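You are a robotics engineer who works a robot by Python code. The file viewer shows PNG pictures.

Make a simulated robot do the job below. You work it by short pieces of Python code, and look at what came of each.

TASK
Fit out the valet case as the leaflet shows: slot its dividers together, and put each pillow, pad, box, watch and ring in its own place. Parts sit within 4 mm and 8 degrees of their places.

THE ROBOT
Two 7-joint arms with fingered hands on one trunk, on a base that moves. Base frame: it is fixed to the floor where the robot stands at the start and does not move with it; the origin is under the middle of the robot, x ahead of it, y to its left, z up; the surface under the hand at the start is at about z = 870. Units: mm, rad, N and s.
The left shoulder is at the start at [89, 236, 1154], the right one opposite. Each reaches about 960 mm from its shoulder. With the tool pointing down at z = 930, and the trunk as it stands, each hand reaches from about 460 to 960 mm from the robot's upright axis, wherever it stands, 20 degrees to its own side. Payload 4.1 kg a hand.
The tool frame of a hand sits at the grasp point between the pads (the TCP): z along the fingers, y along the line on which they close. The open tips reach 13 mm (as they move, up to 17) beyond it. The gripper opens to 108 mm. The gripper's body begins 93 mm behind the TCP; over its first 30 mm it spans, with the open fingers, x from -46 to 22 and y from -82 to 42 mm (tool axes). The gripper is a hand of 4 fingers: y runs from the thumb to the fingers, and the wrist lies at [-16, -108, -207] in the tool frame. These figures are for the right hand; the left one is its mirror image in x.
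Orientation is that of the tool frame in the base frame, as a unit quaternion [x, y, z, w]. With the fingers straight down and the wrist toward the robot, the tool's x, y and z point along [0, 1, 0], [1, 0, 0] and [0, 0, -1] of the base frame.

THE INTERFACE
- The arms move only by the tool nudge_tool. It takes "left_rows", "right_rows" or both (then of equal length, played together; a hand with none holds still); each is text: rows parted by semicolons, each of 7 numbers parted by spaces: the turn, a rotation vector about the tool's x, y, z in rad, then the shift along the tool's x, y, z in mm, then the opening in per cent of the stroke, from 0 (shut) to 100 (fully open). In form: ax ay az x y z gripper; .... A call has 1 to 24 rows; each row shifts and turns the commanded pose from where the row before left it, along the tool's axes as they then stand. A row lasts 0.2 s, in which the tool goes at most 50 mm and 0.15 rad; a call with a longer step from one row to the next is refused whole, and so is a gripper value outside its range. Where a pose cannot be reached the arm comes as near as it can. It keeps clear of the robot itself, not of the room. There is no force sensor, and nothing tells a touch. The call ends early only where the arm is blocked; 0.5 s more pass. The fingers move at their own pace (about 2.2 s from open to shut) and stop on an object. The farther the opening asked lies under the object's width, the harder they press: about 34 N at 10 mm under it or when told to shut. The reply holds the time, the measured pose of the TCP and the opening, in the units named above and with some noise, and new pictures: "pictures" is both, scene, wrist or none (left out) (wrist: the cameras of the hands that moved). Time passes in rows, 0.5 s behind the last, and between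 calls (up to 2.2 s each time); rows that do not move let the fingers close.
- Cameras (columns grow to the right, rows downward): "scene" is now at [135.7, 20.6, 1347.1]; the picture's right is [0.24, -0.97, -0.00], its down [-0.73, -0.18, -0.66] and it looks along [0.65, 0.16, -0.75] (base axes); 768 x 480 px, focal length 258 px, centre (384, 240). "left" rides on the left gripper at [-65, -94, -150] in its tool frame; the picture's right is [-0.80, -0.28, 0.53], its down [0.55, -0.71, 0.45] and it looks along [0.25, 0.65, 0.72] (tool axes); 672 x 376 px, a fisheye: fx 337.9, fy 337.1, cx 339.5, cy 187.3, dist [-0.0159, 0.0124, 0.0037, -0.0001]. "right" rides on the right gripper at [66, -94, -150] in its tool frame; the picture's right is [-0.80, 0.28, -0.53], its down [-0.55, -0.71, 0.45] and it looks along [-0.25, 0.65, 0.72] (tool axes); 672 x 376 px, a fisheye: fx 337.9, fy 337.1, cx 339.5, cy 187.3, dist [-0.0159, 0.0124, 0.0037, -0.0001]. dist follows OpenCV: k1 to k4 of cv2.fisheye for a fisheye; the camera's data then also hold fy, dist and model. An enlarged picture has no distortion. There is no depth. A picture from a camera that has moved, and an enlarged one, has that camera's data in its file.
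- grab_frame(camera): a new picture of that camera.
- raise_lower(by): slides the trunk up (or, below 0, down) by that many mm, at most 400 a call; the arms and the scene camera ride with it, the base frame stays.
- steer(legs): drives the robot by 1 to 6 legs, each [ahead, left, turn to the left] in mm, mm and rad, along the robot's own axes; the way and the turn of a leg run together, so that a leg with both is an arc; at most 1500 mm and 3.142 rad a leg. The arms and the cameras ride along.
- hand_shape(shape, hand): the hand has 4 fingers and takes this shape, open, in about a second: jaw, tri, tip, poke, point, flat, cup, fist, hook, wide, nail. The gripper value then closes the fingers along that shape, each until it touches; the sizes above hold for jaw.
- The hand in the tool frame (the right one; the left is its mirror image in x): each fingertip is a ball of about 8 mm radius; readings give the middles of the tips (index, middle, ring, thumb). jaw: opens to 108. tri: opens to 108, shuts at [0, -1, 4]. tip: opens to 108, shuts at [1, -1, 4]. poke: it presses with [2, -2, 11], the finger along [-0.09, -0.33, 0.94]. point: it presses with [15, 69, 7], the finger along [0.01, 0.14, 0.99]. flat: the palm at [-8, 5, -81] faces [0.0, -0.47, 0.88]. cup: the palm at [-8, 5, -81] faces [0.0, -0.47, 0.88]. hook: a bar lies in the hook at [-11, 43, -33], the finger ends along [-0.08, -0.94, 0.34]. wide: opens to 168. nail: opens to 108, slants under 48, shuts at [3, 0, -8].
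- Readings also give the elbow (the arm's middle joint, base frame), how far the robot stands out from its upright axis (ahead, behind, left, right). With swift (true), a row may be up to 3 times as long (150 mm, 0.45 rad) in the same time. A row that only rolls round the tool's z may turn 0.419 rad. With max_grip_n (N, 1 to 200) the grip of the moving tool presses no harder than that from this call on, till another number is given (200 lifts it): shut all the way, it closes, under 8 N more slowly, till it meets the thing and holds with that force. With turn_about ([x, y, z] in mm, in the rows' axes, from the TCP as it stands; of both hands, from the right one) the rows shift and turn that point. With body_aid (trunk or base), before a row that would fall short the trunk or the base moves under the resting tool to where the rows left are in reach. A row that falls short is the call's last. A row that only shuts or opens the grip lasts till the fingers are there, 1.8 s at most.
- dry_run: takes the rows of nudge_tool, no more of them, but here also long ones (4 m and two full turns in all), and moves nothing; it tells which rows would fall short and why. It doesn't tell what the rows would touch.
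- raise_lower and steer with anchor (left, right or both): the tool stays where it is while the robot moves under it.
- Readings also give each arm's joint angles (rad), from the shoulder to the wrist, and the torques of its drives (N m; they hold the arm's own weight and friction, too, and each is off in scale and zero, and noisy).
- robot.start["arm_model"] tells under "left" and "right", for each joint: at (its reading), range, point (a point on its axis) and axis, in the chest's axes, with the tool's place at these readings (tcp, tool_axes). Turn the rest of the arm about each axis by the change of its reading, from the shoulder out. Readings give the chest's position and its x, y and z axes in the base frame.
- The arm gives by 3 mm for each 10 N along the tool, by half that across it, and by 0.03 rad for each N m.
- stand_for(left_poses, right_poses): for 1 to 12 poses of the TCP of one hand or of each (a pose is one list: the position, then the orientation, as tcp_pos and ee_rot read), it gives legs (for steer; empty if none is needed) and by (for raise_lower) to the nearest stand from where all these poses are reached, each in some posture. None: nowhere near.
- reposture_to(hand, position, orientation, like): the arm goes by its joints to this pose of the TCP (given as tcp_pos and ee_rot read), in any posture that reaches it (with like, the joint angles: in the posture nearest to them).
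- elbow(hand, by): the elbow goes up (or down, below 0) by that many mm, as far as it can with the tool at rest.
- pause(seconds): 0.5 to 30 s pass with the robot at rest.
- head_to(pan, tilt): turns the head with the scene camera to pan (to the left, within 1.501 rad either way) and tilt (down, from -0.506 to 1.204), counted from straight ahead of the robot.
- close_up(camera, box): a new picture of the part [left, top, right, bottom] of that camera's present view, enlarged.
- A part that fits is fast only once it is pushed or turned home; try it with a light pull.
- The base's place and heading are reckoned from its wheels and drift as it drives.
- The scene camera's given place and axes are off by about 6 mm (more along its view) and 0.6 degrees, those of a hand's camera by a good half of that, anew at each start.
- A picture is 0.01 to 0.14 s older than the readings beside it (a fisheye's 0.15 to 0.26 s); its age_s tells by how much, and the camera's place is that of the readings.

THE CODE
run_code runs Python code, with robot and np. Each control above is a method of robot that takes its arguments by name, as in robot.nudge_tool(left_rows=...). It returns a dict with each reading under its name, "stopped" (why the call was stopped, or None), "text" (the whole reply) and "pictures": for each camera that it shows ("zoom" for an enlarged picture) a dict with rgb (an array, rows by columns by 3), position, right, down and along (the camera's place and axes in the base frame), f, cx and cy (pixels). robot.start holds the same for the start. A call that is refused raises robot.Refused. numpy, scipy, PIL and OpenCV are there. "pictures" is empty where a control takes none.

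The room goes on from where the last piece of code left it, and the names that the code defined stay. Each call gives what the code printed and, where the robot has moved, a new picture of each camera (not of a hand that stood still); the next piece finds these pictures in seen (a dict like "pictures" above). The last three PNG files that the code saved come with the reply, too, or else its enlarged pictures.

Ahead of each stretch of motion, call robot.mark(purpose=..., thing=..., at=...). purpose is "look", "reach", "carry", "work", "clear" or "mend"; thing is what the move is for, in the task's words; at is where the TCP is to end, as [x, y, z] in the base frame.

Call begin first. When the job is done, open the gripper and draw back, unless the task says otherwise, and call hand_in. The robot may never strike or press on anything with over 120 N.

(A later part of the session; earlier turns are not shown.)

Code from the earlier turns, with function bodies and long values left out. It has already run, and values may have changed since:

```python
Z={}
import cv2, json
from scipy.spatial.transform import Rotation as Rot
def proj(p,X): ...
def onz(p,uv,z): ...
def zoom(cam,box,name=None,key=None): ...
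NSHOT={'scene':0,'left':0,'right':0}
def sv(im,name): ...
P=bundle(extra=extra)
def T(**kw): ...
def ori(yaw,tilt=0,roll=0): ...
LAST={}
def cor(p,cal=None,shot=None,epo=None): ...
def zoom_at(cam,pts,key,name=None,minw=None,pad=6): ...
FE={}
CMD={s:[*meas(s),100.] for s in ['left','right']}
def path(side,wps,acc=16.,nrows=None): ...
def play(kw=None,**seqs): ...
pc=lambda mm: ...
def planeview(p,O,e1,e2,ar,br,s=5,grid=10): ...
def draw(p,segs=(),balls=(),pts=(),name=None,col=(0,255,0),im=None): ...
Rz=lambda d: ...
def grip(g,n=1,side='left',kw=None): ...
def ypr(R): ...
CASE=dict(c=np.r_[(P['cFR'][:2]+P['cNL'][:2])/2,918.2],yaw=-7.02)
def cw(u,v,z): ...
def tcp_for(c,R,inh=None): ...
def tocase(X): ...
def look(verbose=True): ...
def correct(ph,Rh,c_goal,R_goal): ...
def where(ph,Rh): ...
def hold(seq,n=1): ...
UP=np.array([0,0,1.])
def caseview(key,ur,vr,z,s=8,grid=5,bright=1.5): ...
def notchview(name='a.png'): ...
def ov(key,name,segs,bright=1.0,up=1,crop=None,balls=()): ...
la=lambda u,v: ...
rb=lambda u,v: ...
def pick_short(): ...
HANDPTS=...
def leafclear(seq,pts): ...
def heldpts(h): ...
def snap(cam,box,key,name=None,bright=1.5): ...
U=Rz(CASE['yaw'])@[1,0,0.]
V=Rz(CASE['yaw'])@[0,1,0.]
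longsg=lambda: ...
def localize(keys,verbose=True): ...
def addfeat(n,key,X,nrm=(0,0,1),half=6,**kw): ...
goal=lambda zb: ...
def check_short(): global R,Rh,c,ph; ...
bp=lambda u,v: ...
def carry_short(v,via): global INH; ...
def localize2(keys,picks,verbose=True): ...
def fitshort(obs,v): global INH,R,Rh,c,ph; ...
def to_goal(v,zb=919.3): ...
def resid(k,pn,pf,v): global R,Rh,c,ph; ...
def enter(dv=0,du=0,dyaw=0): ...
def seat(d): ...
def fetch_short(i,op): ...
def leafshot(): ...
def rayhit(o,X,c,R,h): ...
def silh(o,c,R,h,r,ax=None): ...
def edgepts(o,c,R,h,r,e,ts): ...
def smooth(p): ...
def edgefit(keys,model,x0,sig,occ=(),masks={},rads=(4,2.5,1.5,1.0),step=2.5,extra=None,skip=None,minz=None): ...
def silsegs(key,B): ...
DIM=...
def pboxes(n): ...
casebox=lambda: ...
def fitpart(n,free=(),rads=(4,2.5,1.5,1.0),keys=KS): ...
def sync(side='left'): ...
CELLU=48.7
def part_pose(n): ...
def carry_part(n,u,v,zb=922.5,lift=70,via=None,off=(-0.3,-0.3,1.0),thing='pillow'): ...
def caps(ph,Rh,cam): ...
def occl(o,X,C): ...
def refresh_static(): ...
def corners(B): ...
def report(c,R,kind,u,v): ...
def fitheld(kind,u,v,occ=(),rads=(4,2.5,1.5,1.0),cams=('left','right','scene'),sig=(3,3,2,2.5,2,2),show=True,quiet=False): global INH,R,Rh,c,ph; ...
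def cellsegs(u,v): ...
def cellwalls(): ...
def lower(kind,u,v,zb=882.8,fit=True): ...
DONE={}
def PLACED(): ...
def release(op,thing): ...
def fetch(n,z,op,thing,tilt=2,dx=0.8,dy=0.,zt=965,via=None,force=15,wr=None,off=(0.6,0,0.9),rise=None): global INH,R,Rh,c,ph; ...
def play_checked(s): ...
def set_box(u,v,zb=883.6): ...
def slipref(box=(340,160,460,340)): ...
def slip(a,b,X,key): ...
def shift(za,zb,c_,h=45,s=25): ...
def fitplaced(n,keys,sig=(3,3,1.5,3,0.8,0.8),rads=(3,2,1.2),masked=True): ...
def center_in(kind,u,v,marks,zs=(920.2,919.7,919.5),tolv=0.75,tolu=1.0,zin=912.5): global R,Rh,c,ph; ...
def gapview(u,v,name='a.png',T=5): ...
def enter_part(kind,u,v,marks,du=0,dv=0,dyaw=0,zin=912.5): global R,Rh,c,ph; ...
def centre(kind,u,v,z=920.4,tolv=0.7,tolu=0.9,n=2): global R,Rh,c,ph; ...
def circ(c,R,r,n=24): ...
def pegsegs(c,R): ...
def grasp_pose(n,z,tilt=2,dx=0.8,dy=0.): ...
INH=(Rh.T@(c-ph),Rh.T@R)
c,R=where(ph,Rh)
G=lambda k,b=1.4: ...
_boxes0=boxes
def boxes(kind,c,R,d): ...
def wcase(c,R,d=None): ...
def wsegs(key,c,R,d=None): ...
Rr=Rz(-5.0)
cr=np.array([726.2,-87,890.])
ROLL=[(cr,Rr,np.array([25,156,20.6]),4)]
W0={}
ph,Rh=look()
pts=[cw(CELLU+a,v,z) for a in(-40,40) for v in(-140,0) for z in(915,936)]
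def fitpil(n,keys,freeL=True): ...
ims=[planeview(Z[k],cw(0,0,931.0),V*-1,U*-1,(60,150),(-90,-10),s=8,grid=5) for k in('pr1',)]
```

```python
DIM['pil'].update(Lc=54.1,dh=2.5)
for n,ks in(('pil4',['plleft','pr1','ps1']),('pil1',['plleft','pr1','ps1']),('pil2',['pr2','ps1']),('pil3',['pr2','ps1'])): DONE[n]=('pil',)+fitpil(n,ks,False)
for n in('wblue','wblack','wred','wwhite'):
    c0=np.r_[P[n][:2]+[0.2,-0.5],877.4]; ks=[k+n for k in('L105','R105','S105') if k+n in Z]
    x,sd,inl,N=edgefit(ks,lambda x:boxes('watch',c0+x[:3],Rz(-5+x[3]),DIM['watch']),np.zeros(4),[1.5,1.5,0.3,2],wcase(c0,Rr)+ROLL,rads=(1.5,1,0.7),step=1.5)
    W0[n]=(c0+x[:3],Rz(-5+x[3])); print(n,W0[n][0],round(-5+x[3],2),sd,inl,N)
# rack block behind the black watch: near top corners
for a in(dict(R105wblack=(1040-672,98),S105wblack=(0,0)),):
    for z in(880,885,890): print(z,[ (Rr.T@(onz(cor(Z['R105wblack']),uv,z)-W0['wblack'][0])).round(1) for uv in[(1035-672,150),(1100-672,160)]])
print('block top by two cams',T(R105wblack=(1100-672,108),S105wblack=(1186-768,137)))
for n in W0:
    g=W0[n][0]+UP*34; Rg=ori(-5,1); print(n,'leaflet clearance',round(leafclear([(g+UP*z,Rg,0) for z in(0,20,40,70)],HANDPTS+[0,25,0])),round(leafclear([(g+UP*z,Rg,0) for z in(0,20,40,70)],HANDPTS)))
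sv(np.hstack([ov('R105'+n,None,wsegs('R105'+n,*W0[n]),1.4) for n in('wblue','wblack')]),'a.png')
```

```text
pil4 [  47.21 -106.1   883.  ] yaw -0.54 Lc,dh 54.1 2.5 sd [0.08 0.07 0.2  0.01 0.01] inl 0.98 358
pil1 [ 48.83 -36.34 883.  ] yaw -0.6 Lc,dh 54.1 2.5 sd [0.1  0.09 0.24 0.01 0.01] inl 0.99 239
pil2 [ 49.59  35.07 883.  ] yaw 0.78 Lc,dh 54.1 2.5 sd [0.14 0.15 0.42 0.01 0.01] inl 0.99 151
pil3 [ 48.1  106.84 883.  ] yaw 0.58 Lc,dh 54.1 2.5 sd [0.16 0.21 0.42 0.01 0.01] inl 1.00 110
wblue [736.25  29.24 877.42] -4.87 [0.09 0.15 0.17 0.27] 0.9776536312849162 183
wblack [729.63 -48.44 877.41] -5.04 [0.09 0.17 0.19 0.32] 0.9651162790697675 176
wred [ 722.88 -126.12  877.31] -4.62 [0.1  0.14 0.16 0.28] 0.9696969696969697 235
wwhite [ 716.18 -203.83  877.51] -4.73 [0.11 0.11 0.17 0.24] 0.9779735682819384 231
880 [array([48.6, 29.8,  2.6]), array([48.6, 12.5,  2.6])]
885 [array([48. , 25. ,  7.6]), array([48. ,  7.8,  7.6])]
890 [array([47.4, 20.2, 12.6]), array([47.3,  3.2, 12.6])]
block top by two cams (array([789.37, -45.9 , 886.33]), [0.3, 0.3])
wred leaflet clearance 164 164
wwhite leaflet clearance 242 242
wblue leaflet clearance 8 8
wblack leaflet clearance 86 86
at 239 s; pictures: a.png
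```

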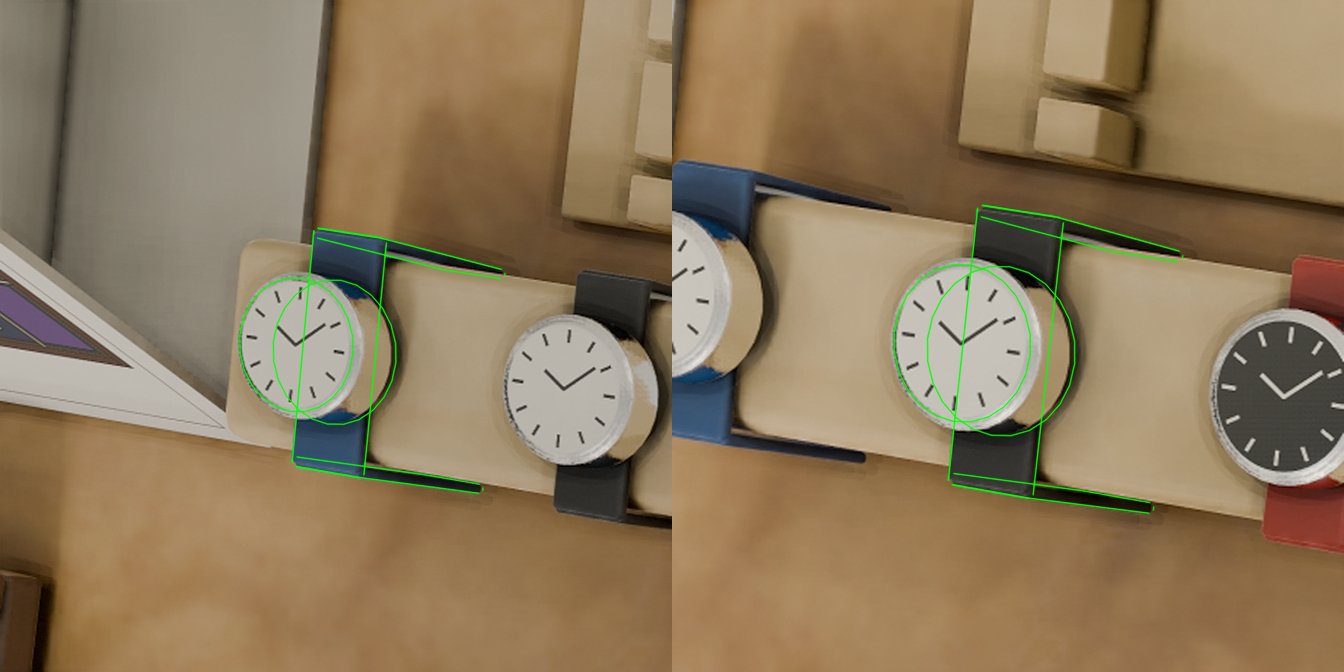

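```python
def reach_watch(n,off,via=None,z0=975,zt=962,rise=16):
    global ph,Rh,c,R,INH
    c,R=W0[n]; Rg=R@ori(0,1); g=c+UP*34.6+Rg[:,1]*0.3-np.array(off); p0,R0,g0=CMD['left']
    robot.mark(purpose='reach',thing='watch',at=g.tolist())
    w=[dict(p=np.r_[p0[:2],p0[2]+rise],v=12,r=0),dict(p=np.r_[p0[:2],z0],v=28,r=16)]
    if via is not None: w.append(dict(p=np.r_[via,(z0+zt)/2],r=70))
    w+=[dict(p=np.r_[g[:2],zt],R=Rg,g=pc(73),r=22),dict(p=g+UP*20,v=20,r=0),dict(p=g,v=9)]
    s=path('left',w); cl=leafclear(s,HANDPTS+[0,25,0]); print(len(s),'leaflet',round(cl)); assert cl>6
    play_checked(hold(s))
    ph,Rh=look(); INH=(Rh.T@(c-ph),Rh.T@R); print('watch in tool',INH[0],ypr(R.T@Rh@ori(0).T))
    ft=np.array(LAST['left_fingertips']); print('tips in watch frame',((ph+ft@Rh.T-c)@R)[[0,1,3]])
    refresh_static(); pts=np.vstack([corners(boxes('watch',c,R,DIM['watch'])),ph+Rh@[0,50,0],ph+Rh@[0,-50,0],ph+UP*20]); ims=[]
    for cam in('left','right'):
        zoom_at(cam,pts,'w'+cam,minw=(60,60),pad=4); im=ov('w'+cam,None,wsegs('w'+cam,c,R),1.3,balls=[(ph+Rh@f,8) for f in ft[[0,1,3]]]); ims.append(cv2.resize(im,None,fx=672/im.shape[0],fy=672/im.shape[0]))
    sv(np.hstack(ims),'a.png')
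reach_watch('wred',(0.4,-0.8,1.8),z0=968)
```

```text
18 leaflet 53
t 244.1 rows 19
left meas [ 722.7 -124.5  910.9] -cmd [-0.08  0.84  0.79] rot err deg [0.21 0.18 0.  ] w 75.2 chest z 1360.4 elbow [350.6, 121.9, 1083.0]
[[-10.0, 44.6, 5.0], [9.0, 43.7, 3.6], [27.4, -6.5, -60.2], [4.9, -43.8, 2.8]]
left111 n 0 shot [0. 0. 0.] [0. 0. 0.] px med/max None None
hand true [ 723.46 -124.35  912.37] -cmd [0.68 0.99 2.25] rot [0.26 0.24 0.08]
watch in tool [-1.95 -0.89 35.04] [ 0.07 -0.74  0.24]
tips in watch frame [[ 45.11  -8.12  30.59]
 [ 44.17  10.87  32.06]
 [-43.33   6.66  31.71]]
at 244 s; pictures: scene, left, a.png
```

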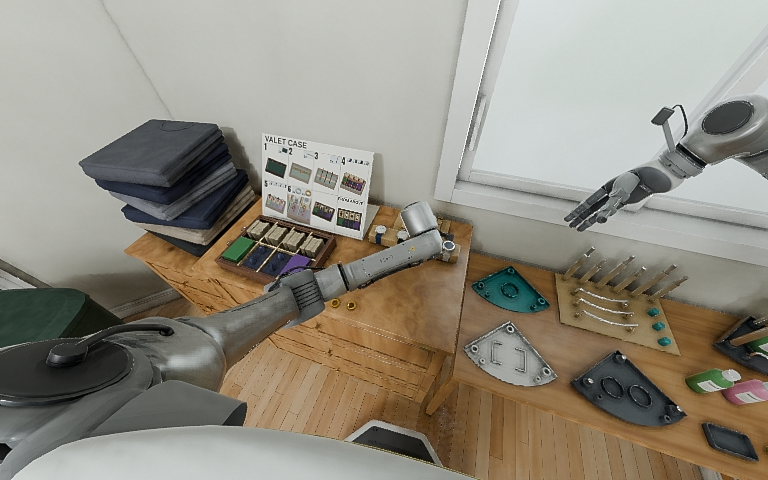

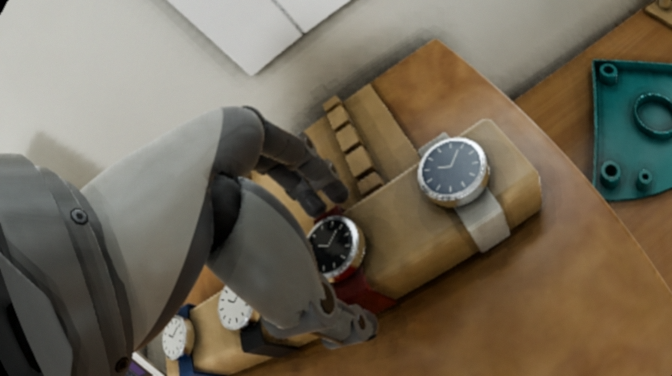

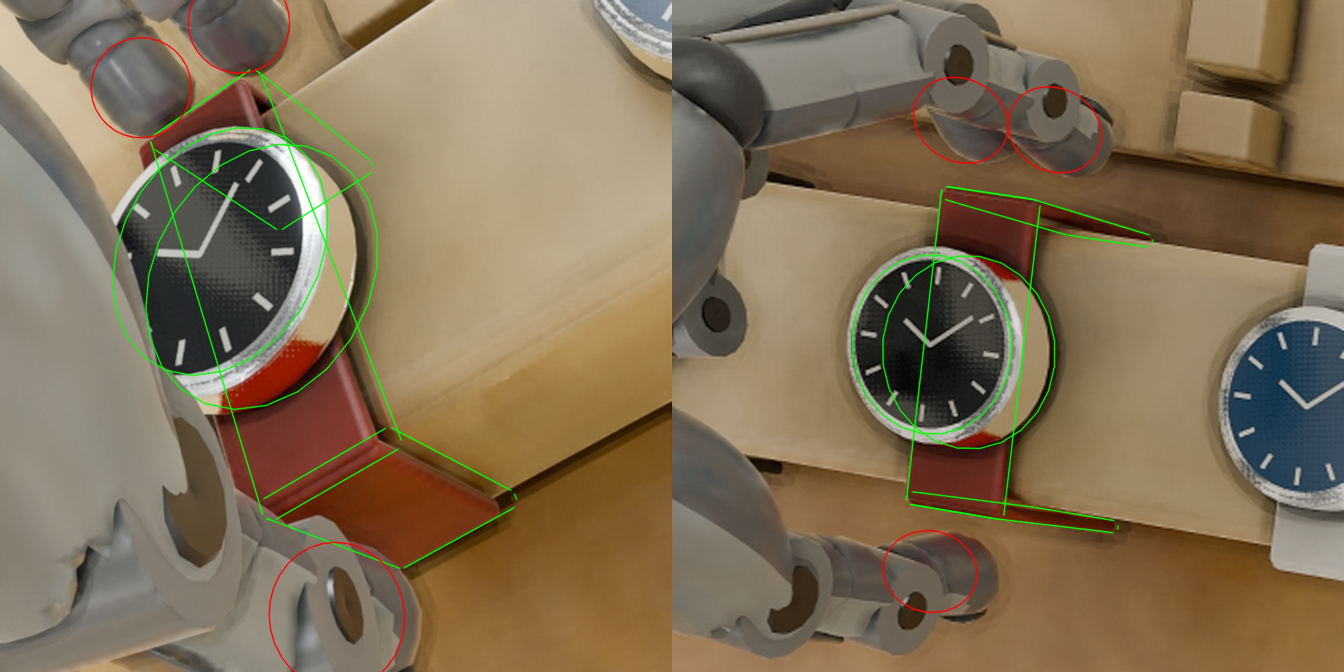

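```python
def dialpts(key,c,R,guess=None):
    """dial centre in a picture, from the hub of the hands, by matching the twelve marks"""
    return None
def relwatch(key='wleft',sig=(3,3,1.0,1.5),rads=(3,2,1.2,0.8),c0=None,R0=None,extra_occ=()):
    c0=c if c0 is None else c0; R0=R if R0 is None else R0
    masks={key:(lambda X,o=cor(Z[key])['position'],C=caps(ph,Rh,'left'):occl(o,X,C))}
    x,sd,inl,N=edgefit([key],lambda x:boxes('watch',c0+x[:3],Rz(x[3])@R0,DIM['watch']),np.zeros(4),sig,wcase(c0,R0)+list(extra_occ),masks,rads=rads,step=1.5)
    print('rel fit',x,sd,inl,N); return c0+x[:3],Rz(x[3])@R0
X=onz(cor(Z['wleft']),(199,254),c[2]+46.6); print('dial hub offset',X[:2]-c[:2])
c1,R1=relwatch(c0=np.r_[X[:2],c[2]],rads=(1.5,1,0.8),extra_occ=ROLL); print(Rh.T@(c1-ph))
ov('wleft','a.png',wsegs('wleft',c1,R1),1.3)
```

```text
dial hub offset [0.68 2.62]
rel fit [-0.41 -0.11  0.01 -0.08] [0.42 0.3  0.82 0.3 ] 0.9454545454545454 59
[ 0.57 -0.82 35.04]
at 244 s; pictures: a.png
```

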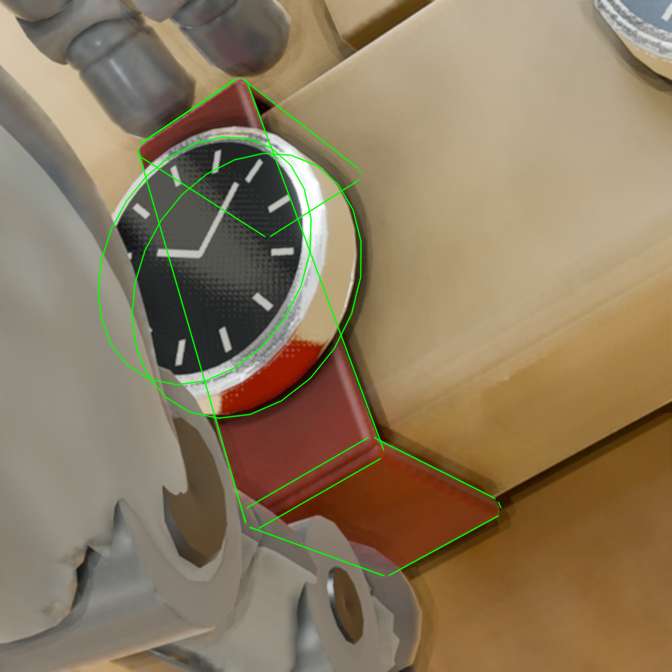

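```python
p0,R0,g0=CMD['left']
play(left=[(p0+[-0.3,0.6,0],R0,pc(69))])
r=grip(0,1,kw=dict(max_grip_n=10)); print(r['left_fingertips'])
FE['wred']['gone']=True
ph,Rh=look(False); c,R=c1,R1
zoom_at('left',corners(boxes('watch',c,R,DIM['watch'])),'wleft',minw=(60,60),pad=14)
c,R=relwatch(rads=(3,2,1.2,0.8),extra_occ=ROLL); INH=(Rh.T@(c-ph),Rh.T@R); print(INH[0])
zoom_at('right',corners(boxes('watch',c,R,DIM['watch'])),'wright',minw=(60,60),pad=14)
sv(np.hstack([ov('wleft',None,wsegs('wleft',c,R),1.3),ov('wright',None,wsegs('wright',*W0['wred']),1.3)]),'a.png')
```

```text
t 244.9 rows 1
left meas [ 722.9 -124.4  910. ] -cmd [ 0.42  0.34 -0.11] rot err deg [0.29 0.1  0.  ] w 66.8 chest z 1360.4 elbow [349.9, 119.3, 1080.9]
t 246.0 rows 1
left meas [ 723.  -124.5  909.8] -cmd [ 0.52  0.24 -0.31] rot err deg [0.21 0.18 0.  ] w 58.0 chest z 1360.4 elbow [349.9, 119.3, 1080.9]
[[-9.1, 36.4, 3.8], [9.4, 35.4, 4.6], [27.0, -6.6, -61.8], [3.7, -39.8, 2.5]]
rel fit [-1.86 -2.6   0.48 -0.15] [0.58 0.42 1.25 0.29] 0.9482758620689655 62
[-2.63 -2.07 34.2 ]
at 246 s; pictures: scene, left, a.png
```

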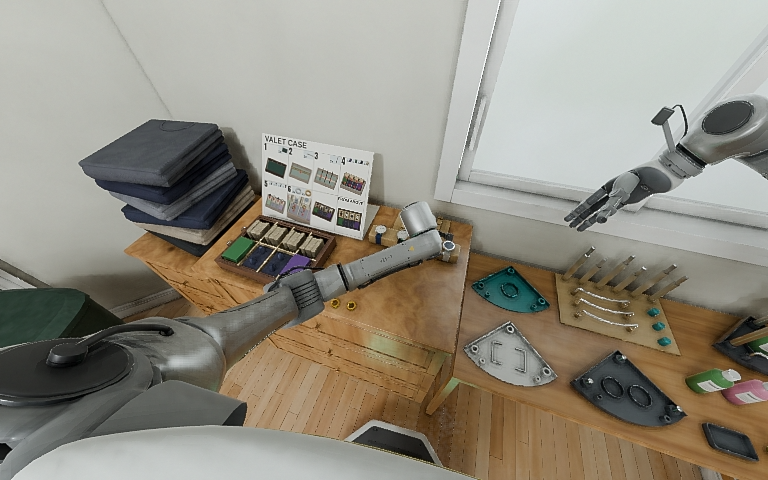

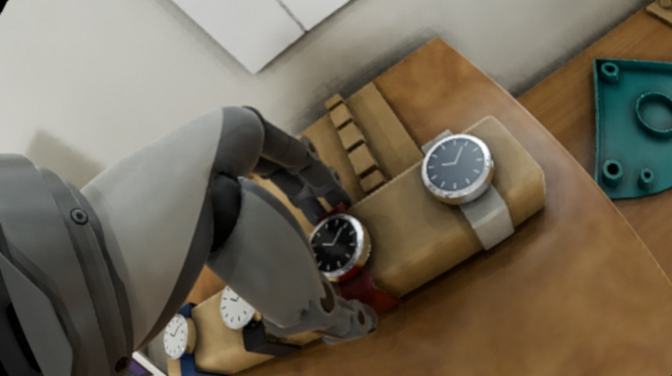

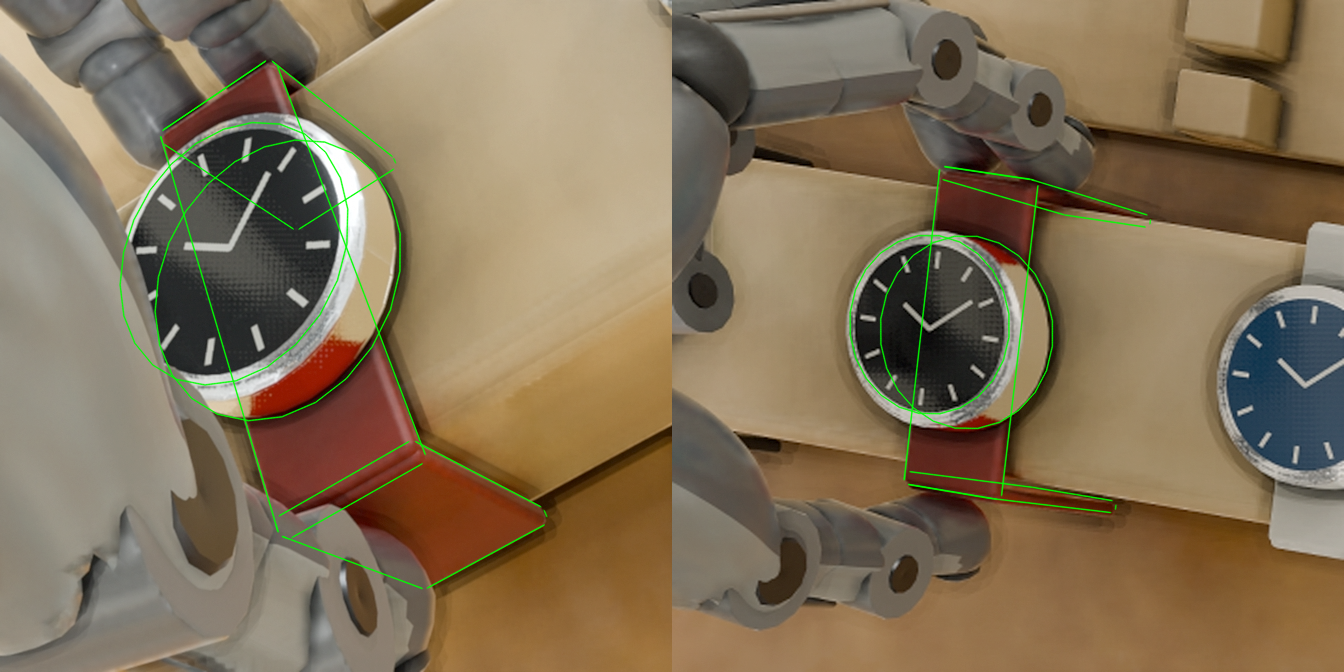

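```python
def piltarget(pn,zb):
    k,c_,R_=DONE[pn]; return np.r_[c_[:2],zb],R_
def carry_watch(pn,zb=937.5,off=(1.0,0.6,1.5),via=(652,95),top=981):
    cg,Rg=piltarget(pn,zb); pt,Rt=tcp_for(cg,Rg); pt=pt-np.array(off); p1,R1,_=CMD['left']
    robot.mark(purpose='carry',thing='watch',at=(pt-UP*(zb-897.5)).tolist())
    w=[dict(p=p1+[0,0,10],v=7,r=0),dict(p=p1+[0,0,38],v=16,r=0),dict(p=np.r_[p1[:2],top-12],v=28,r=14)]
    if via is not None: w.append(dict(p=np.r_[via,top+2],r=70,v=42))
    w+=[dict(p=np.r_[pt[:2],top+2],R=Rt,v=42,r=12),dict(p=pt,v=8)]
    s=path('left',w,acc=14); cl=leafclear(s,HANDPTS+[0,22,0]); print(len(s),'leaflet',round(cl)); assert cl>6
    return hold(s)
def wreport(pn):
    k,c_,R_=DONE[pn]; e=ypr(R_.T@R); d=DIM['watch']
    K=np.array([R_.T@(c+R@[a*(d['L']/2-d['T']),0,0]-np.r_[c_[:2],0]) for a in(-1,1)])
    print('legs vs pillow: centre',K.mean(0),'near gap %.2f far gap %.2f'%(-27.05-K[0,0],K[1,0]-27.05),'v',K[:,1],'z',K[:,2],'ypr',e); return K.mean(0),e
def fitwatch(pn,sig=(2.5,2.5,1.5,2.5,2,3),rads=(3,2,1.2,0.8),cams=('left','right','scene'),pil=True,show=True):
    global ph,Rh,c,R,INH
    ph,Rh=look(); refresh_static(); c0,R0=where(ph,Rh); B0=boxes('watch',c0,R0,DIM['watch']); ks=[]
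    pts=np.vstack([corners(B0),corners(wcase(c0,R0)),corners(boxes(*DONE[pn],DIM['pil'])[1:3])[[1,3,5,7,9,11,13,15]]])
    for cam in cams: zoom_at(cam,pts,'h'+cam,minw={'scene':(64,48),'right':(62,62),'left':(100,100)}[cam],pad=5); ks.append('h'+cam)
    masks={k:(lambda X,o=cor(Z[k])['position'],C=caps(ph,Rh,Z[k]['cam']):occl(o,X,C)) for k in ks}
    pose=lambda x:(c0+x[:3],Rot.from_euler('ZYX',x[3:],degrees=True).as_matrix()@R0)
    occ=cellwalls()+PLACED()+sum([wcase(c_,R_) for k,c_,R_ in DONE.values() if k=='watch'],[])
    x,sd,inl,N=edgefit(ks,lambda x:boxes('watch',*pose(x),DIM['watch']),np.zeros(6),sig,wcase(c0,R0)+occ,masks,rads=rads,step=1.5)
    c,R=pose(x); print('fit',x,'sd',sd,'inl %.2f'%inl,N); INH=(Rh.T@(c-ph),Rh.T@R); print('in hand',INH[0]); wreport(pn)
    if show:
        ims=[]
        for k in ks:
            im=ov(k,None,wsegs(k,c,R),1.3); im=draw(Z[k],silsegs(k,boxes(*DONE[pn],DIM['pil'])[1:]),im=im,col=(255,255,0))
            ims.append(cv2.resize(im,None,fx=600/im.shape[0],fy=600/im.shape[0],interpolation=cv2.INTER_AREA))
        sv(np.hstack(ims[:2]),'a.png')
        if len(ims)>2: sv(ims[2],'b.png')
play_checked(carry_watch('pil3'))
fitwatch('pil3')
```

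```text
21 leaflet 47
t 251.7 rows 22
left meas [642.4 443.2 973.5] -cmd [1.24 0.37 3.26] rot err deg [ 0.13 -0.08 -0.13] w 50.7 chest z 1360.5 elbow [187.7, 419.9, 1189.1]
[[-10.7, 35.7, 3.5], [8.9, 27.4, 4.7], [27.0, -3.6, -71.2], [2.5, -35.4, 3.0]]
left114 n 31 shot [-0.91  0.88  0.85] [-0.    0.03 -0.03] px med/max 0.14 10.0
hand true [642.54 444.06 972.93] -cmd [1.38 1.22 2.7 ] rot [ 0.09 -0.01  0.02]
fit [ 2.61  0.35 -0.43 -0.25 -0.37  1.91] sd [0.13 0.2  0.25 0.2  0.33 0.46] inl 0.88 222
in hand [-2.01  0.48 34.67]
legs vs pillow: centre [  2.86   1.35 938.26] near gap -1.61 far gap 4.11 v [1.46 1.23] z [938.18 938.34] ypr [-0.23 -0.16  2.02]
at 252 s; pictures: scene, left, a.png, b.png
```

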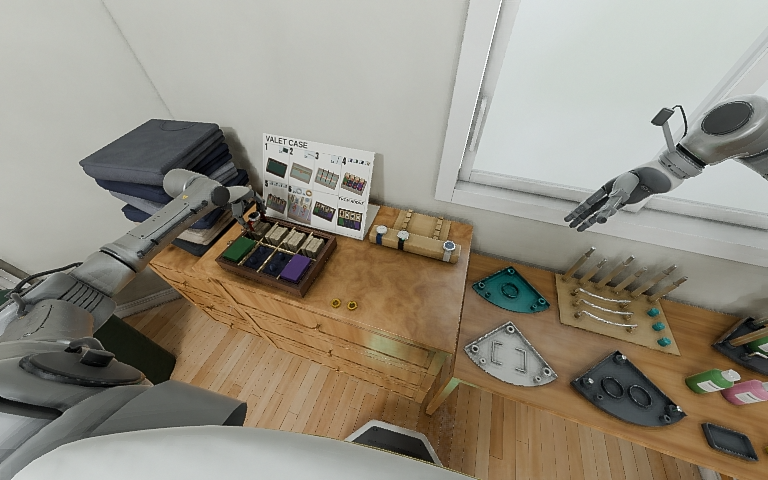

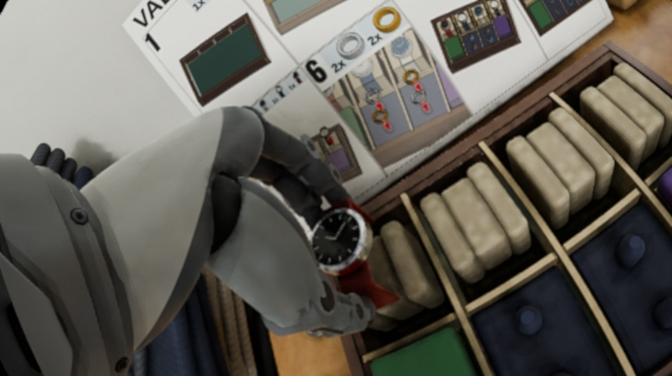

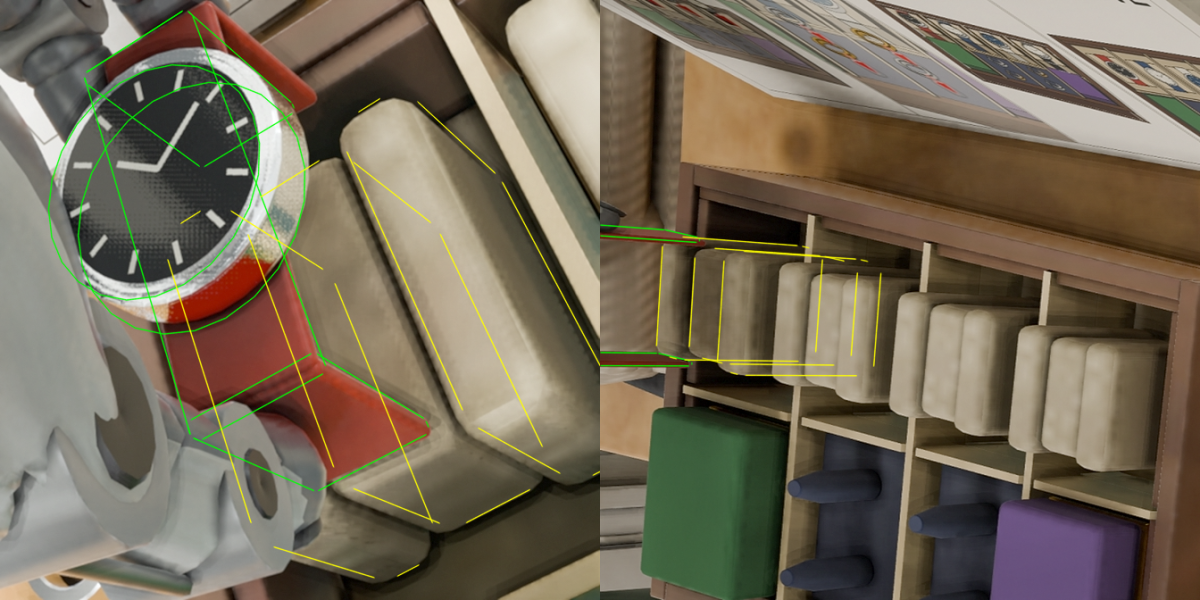

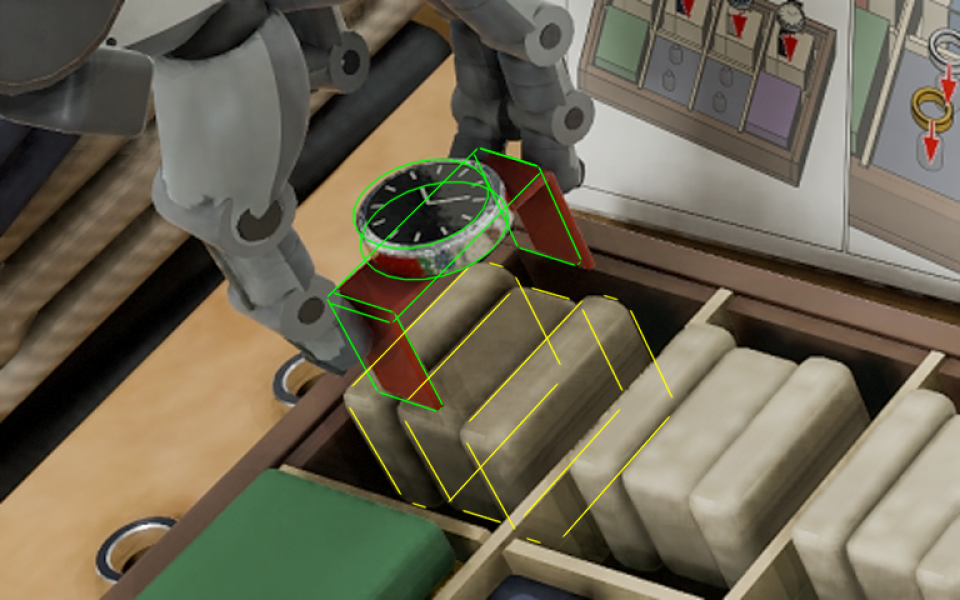

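```python
c=c-V*1.8; R=Rz(-4)@R; INH=(Rh.T@(c-ph),Rh.T@R)
fitwatch('pil3',rads=(2,1.5,1,0.7))
```

```text
left114 n 31 shot [-0.92  0.89  0.82] [-0.    0.04 -0.05] px med/max 0.11 10.4
hand true [642.52 444.08 972.96] -cmd [1.36 1.25 2.73] rot [ 0.1  -0.01  0.01]
fit [-0.13 -1.06  0.17 -0.02  0.88 -1.34] sd [0.1  0.18 0.2  0.18 0.3  0.42] inl 0.97 259
in hand [-4.87  0.44 34.48]
legs vs pillow: centre [  2.81  -1.49 938.46] near gap -1.64 far gap 3.98 v [ 0.61 -3.59] z [938.69 938.23] ypr [-4.26  0.46  0.55]
at 252 s; pictures: a.png, b.png
```

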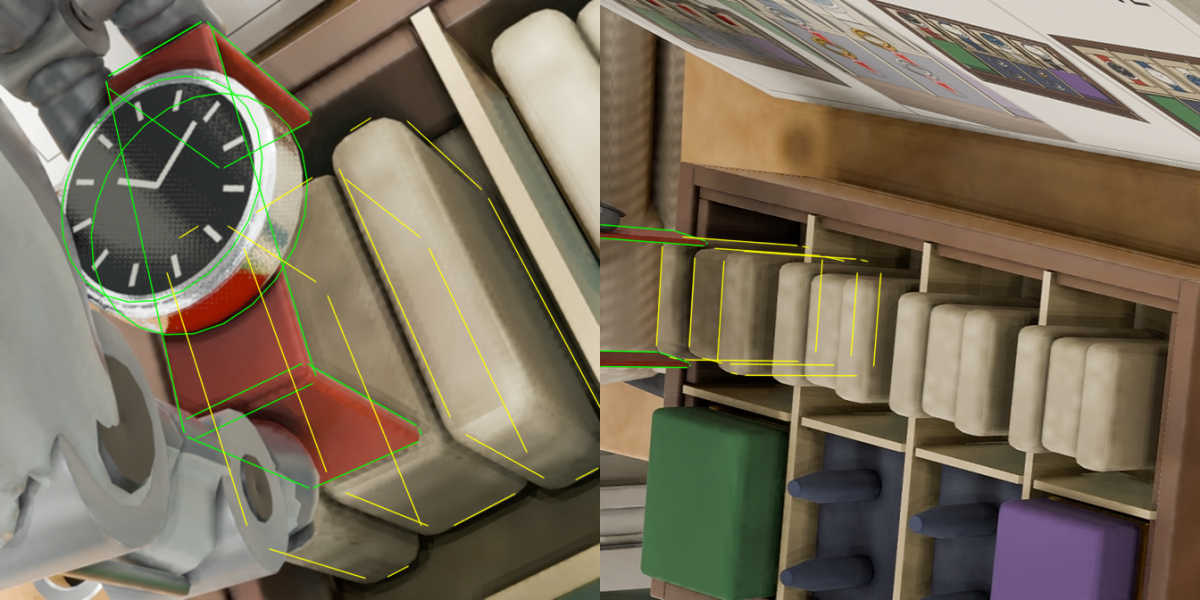

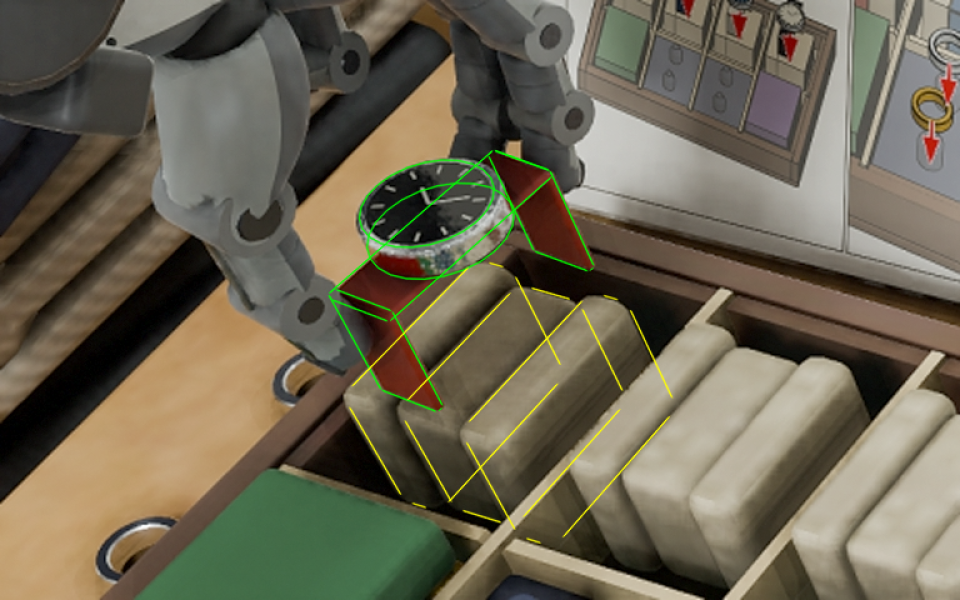

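```python
def wcentre(pn,zb=935.2,du=0,dv=0):
    global ph,Rh,c,R
    cg,Rg=piltarget(pn,zb); pc_,Rc_=correct(ph,Rh,cg+U*du+V*dv,Rg)
    play(left=hold(path('left',[dict(p=pc_,R=Rc_,g=CMD['left'][2],v=6)])))
    ph,Rh=look(False); c,R=where(ph,Rh); return wreport(pn)
wcentre('pil3')
fitwatch('pil3',sig=(1,1,1,1,1,1),rads=(1.5,1,0.7)); print(LAST['left_fingertips'])
```

```text
t 253.4 rows 6
left meas [636.7 446.  968.8] -cmd [-1.24  1.06  1.88] rot err deg [ 0.21 -0.16 -0.01] w 51.2 chest z 1360.5 elbow [180.6, 416.5, 1184.1]
legs vs pillow: centre [ -0.86  -0.53 934.52] near gap 2.11 far gap 0.39 v [-0.56 -0.51] z [934.55 934.49] ypr [0.06 0.07 0.1 ]
left115 n 31 shot [0.62 1.07 0.32] [ 0.01 -0.04 -0.06] px med/max 0.11 9.2
hand true [638.47 445.77 968.95] -cmd [0.53 0.83 2.04] rot [0.2  0.05 0.04]
fit [-0.29  0.63 -0.12  0.   -0.18  1.12] sd [0.1  0.17 0.19 0.16 0.26 0.38] inl 0.99 266
in hand [-4.25  0.13 34.6 ]
legs vs pillow: centre [ -1.17   0.15 934.38] near gap 2.42 far gap 0.08 v [0.13 0.16] z [934.38 934.38] ypr [ 0.04 -0.    1.23]
[[-9.1, 36.2, 4.5], [8.9, 27.4, 4.7], [27.0, -3.6, -71.2], [2.5, -35.4, 3.0]]
at 253 s; pictures: scene, left, a.png, b.png
```

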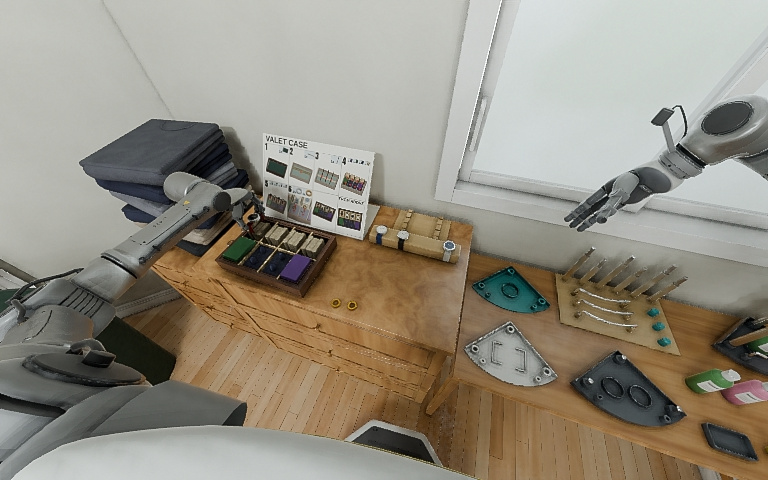

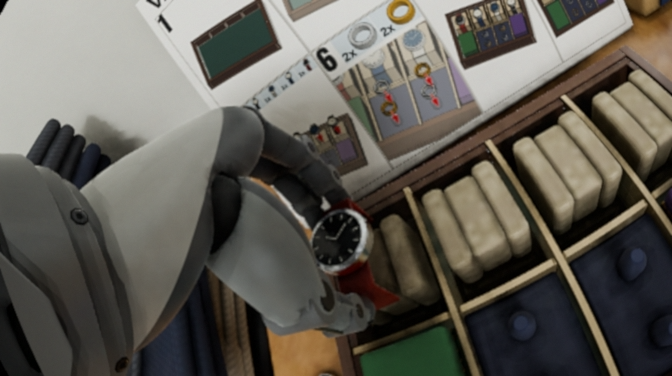

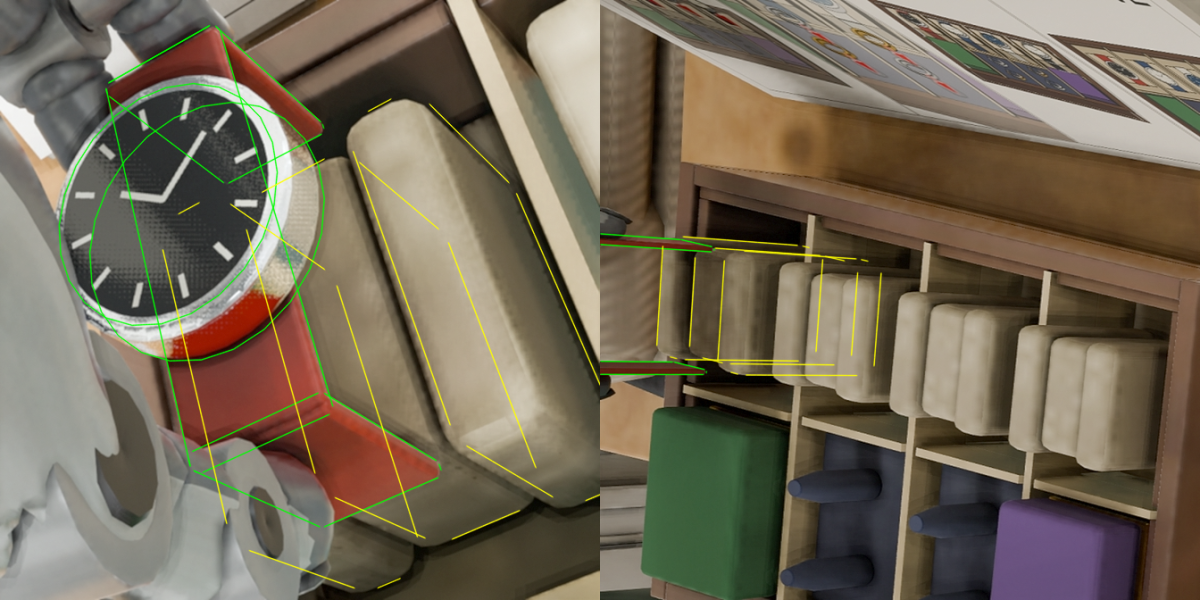

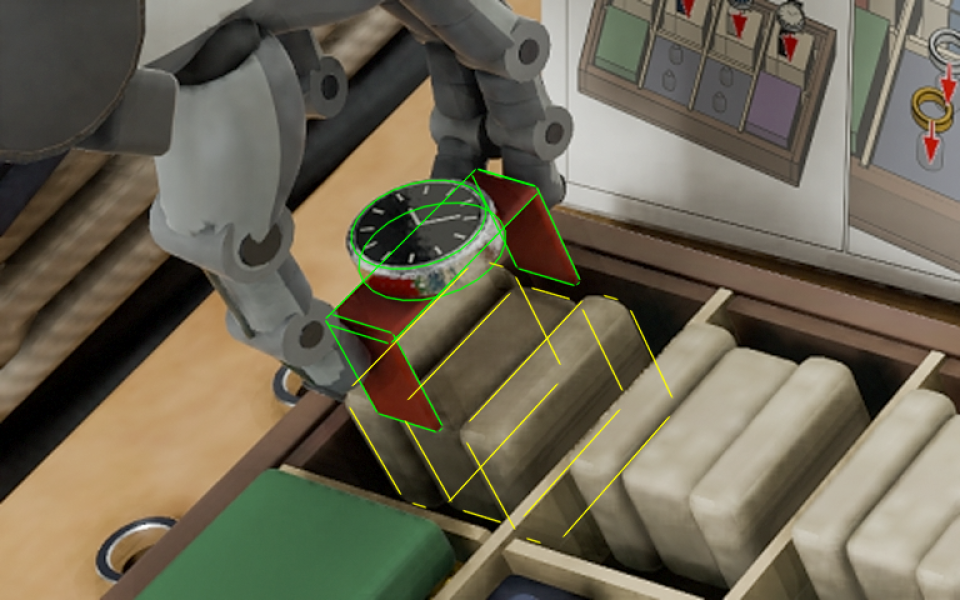

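```python
WM=[(0,0,46.6),(-30,-8,33),(30,-8,33)]
def wenter(pn,du=0,dv=0,zin=926.):
    global ph,Rh,c,R
    za=zoom('left',[290,160,480,376],None,'za'); uvs=[np.clip(proj(cor(za),c+R@np.array(m,float)),62,608) for m in WM]
    p0,R0,g=CMD['left']; b=p0+U*du+V*dv; z0=c[2]
    play(left=hold([(b-UP*(z0-z),R0,g) for z in(z0-0.6,(z0+931.7)/2-0.2,931.4,929.2,zin)]))
    ph,Rh=look(False); c,R=where(ph,Rh); wreport(pn); zb=zoom('left',[290,160,480,376],None,'zb')
    sh=[shift(za,zb,uv,h=h) for uv,h in zip(uvs,(35,16,16))]; print('slip px',[(int(a),int(b),m) for a,b,m in sh])
    ok=max(np.hypot(a,b) for a,b,m in sh[:2])<4 and c[2]<zin+2
    sv(np.hstack([(255*(z_['rgb']/255.)**0.8).astype(np.uint8) for z_ in(za,zb)]),'b.png')
    return ok
ok=wenter('pil3',du=1.2,dv=0.1); print(ok)
```

```text
t 255.1 rows 6
left meas [639.2 446.1 962.8] -cmd [0.06 1.2  4.26] rot err deg [ 0.21 -0.16 -0.01] w 51.3 chest z 1360.5 elbow [182.7, 413.2, 1182.5]
legs vs pillow: centre [  0.68   1.03 929.04] near gap 0.57 far gap 1.93 v [1.02 1.04] z [929.04 929.04] ypr [0.02 0.   1.24]
slip px [(-17, -6, 0.71), (-19, -10, 0.94), (-8, -6, 0.88)]
False
at 255 s; pictures: scene, left, b.png
```

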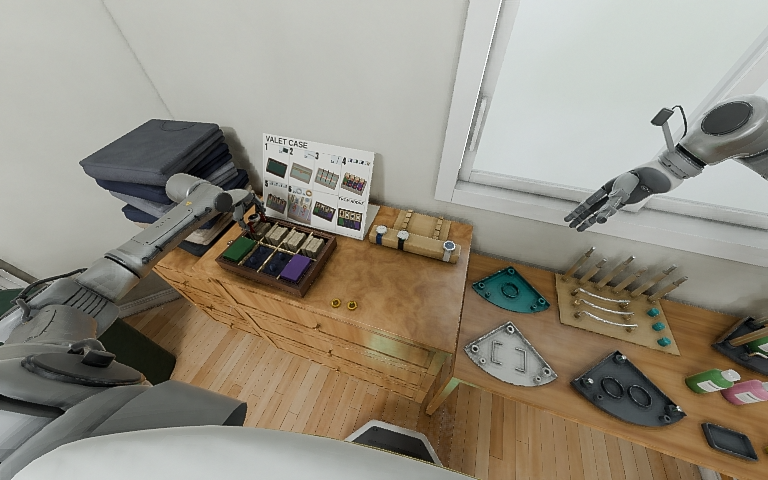

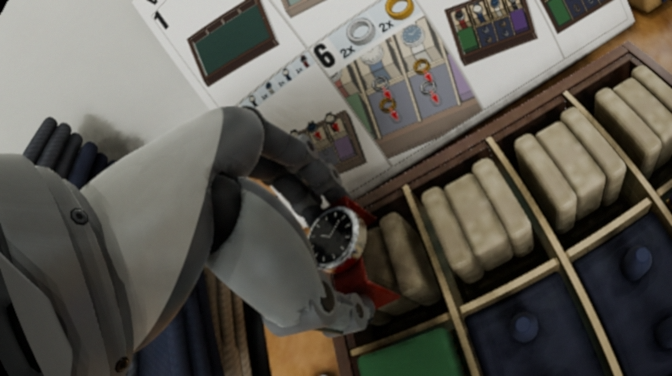

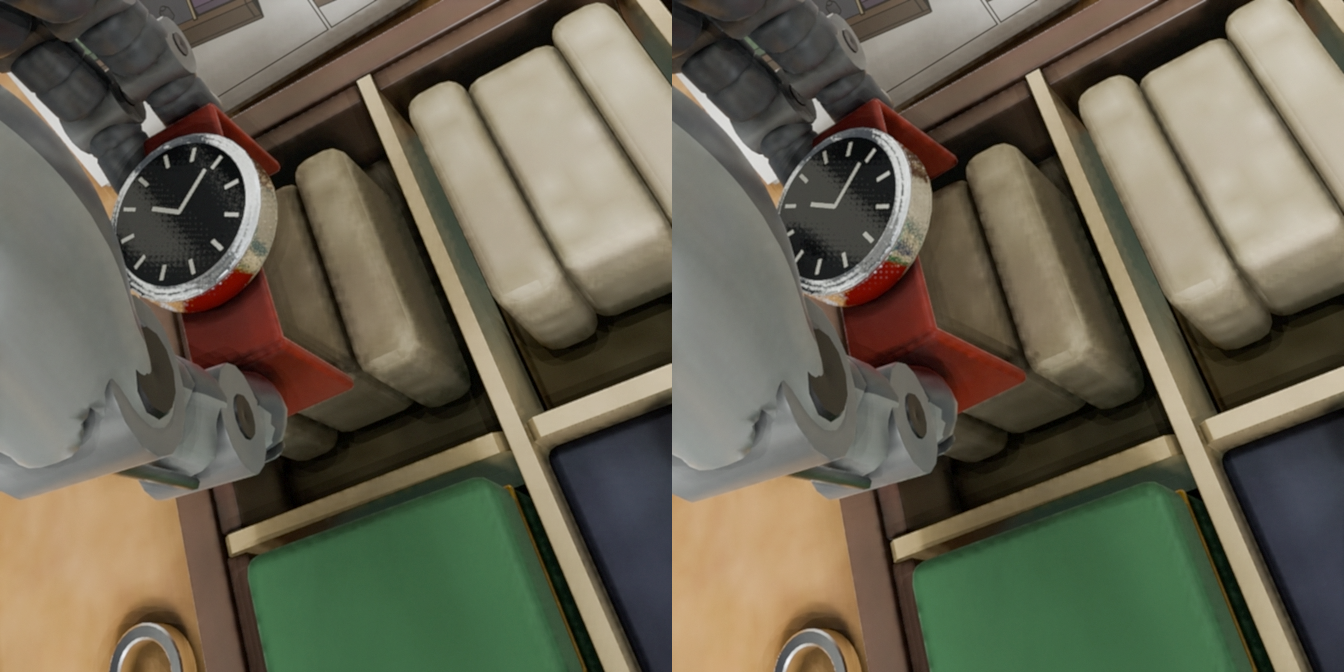

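```python
c=c+UP*2.5-V*1; R=Rot.from_rotvec(U*np.radians(-6)+V*np.radians(2)).as_matrix()@R; INH=(Rh.T@(c-ph),Rh.T@R)
fitwatch('pil3',sig=(2,2,2,2,3,5),rads=(3,2,1.5,1,0.7)); print(LAST['left_fingertips'])
```

```text
left116 n 30 shot [ 0.88  0.38 -0.07] [-0.07  0.01 -0.09] px med/max 0.12 5.8
hand true [640.46 446.45 963.55] -cmd [1.31 1.56 5.01] rot [0.2  0.03 0.02]
fit [-0.54 -1.48 -0.26 -0.39  0.5   0.1 ] sd [0.12 0.2  0.23 0.17 0.38 0.48] inl 0.98 258
in hand [-6.74 -0.42 32.35]
legs vs pillow: centre [  0.35  -1.48 931.22] near gap 0.87 far gap 1.57 v [-1.24 -1.72] z [932.48 929.95] ypr [-0.48  2.56 -4.7 ]
[[-8.7, 36.9, 4.1], [9.5, 29.4, 4.1], [27.0, -3.6, -71.2], [3.1, -34.8, 3.3]]
at 255 s; pictures: a.png, b.png
```

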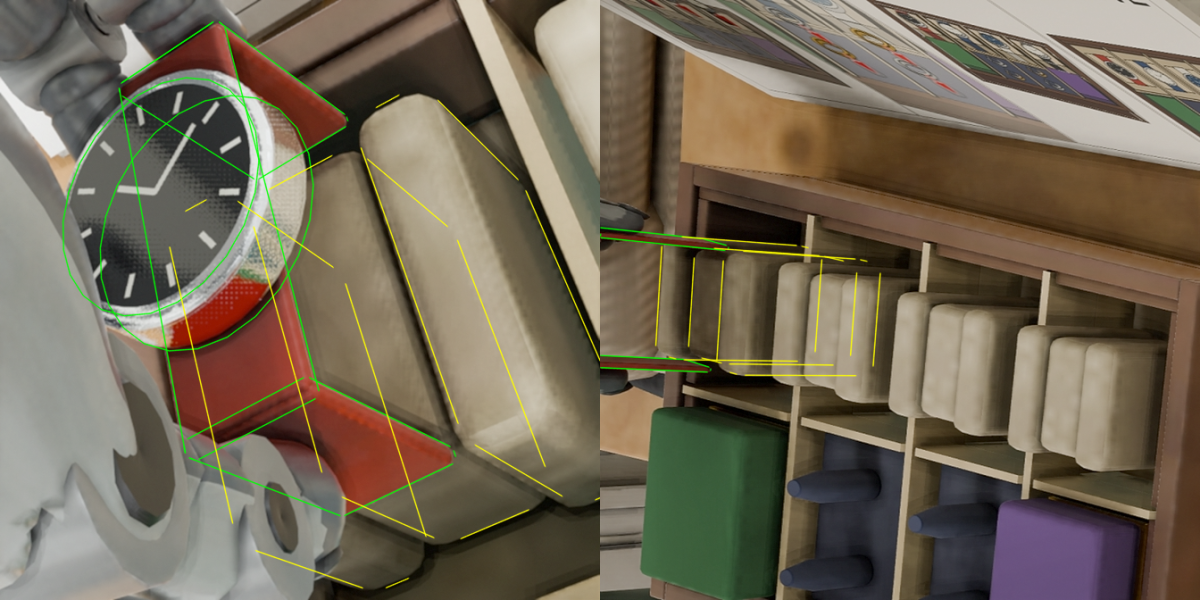

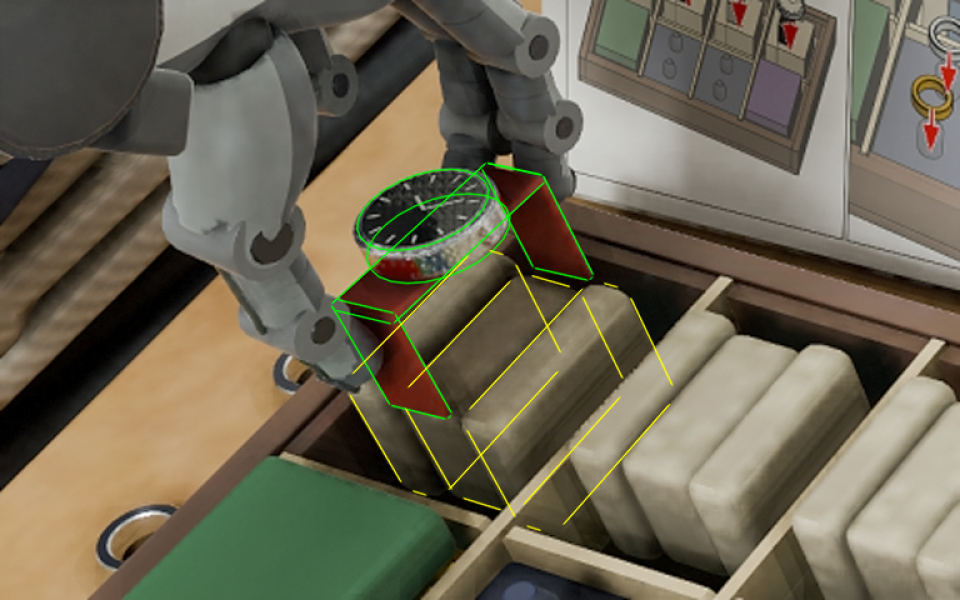

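```python
k_,cp_,Rp_=DONE['pil3']
g=robot.grab_frame(camera='right')['pictures']['right']; g['cam']='right'; g['shot']='right%d'%NSHOT['right']
uv=proj(cor(g),np.array([np.r_[cp_[:2],930]])); print(uv)
x0=max(uv[0,0]-22,0); zoom('right',[x0,uv[0,1]-20,x0+40,uv[0,1]+20],None,'r1')
a=G('r1',1.5); b=ov('r1',None,silsegs('r1',boxes('watch',c,R,DIM['watch'])),1.5); b=draw(Z['r1'],silsegs('r1',boxes(*DONE['pil3'],DIM['pil'])[3:]),im=b,col=(255,255,0))
sv(np.hstack([a,b]),'a.png')
zoom_at('left',[c+R@[-30,v,z] for v in(-18,12) for z in(-10,10)],'l1',minw=(62,62),pad=2); zoom_at('left',[c+R@[30,v,z] for v in(-18,12) for z in(-10,10)],'l2',minw=(62,62),pad=2)
sv(np.hstack([G('l1',1.6),G('l2',1.6)]),'b.png')
zoom_at('scene',[c+R@[u,v,z] for u in(-33,33) for v in(-18,12) for z in(-10,10)],'s1',minw=(32,24),pad=1); sv(G('s1',1.6),'c.png')
```

```text
[[  7.63 160.02]]
at 255 s; pictures: a.png, b.png, c.png
```

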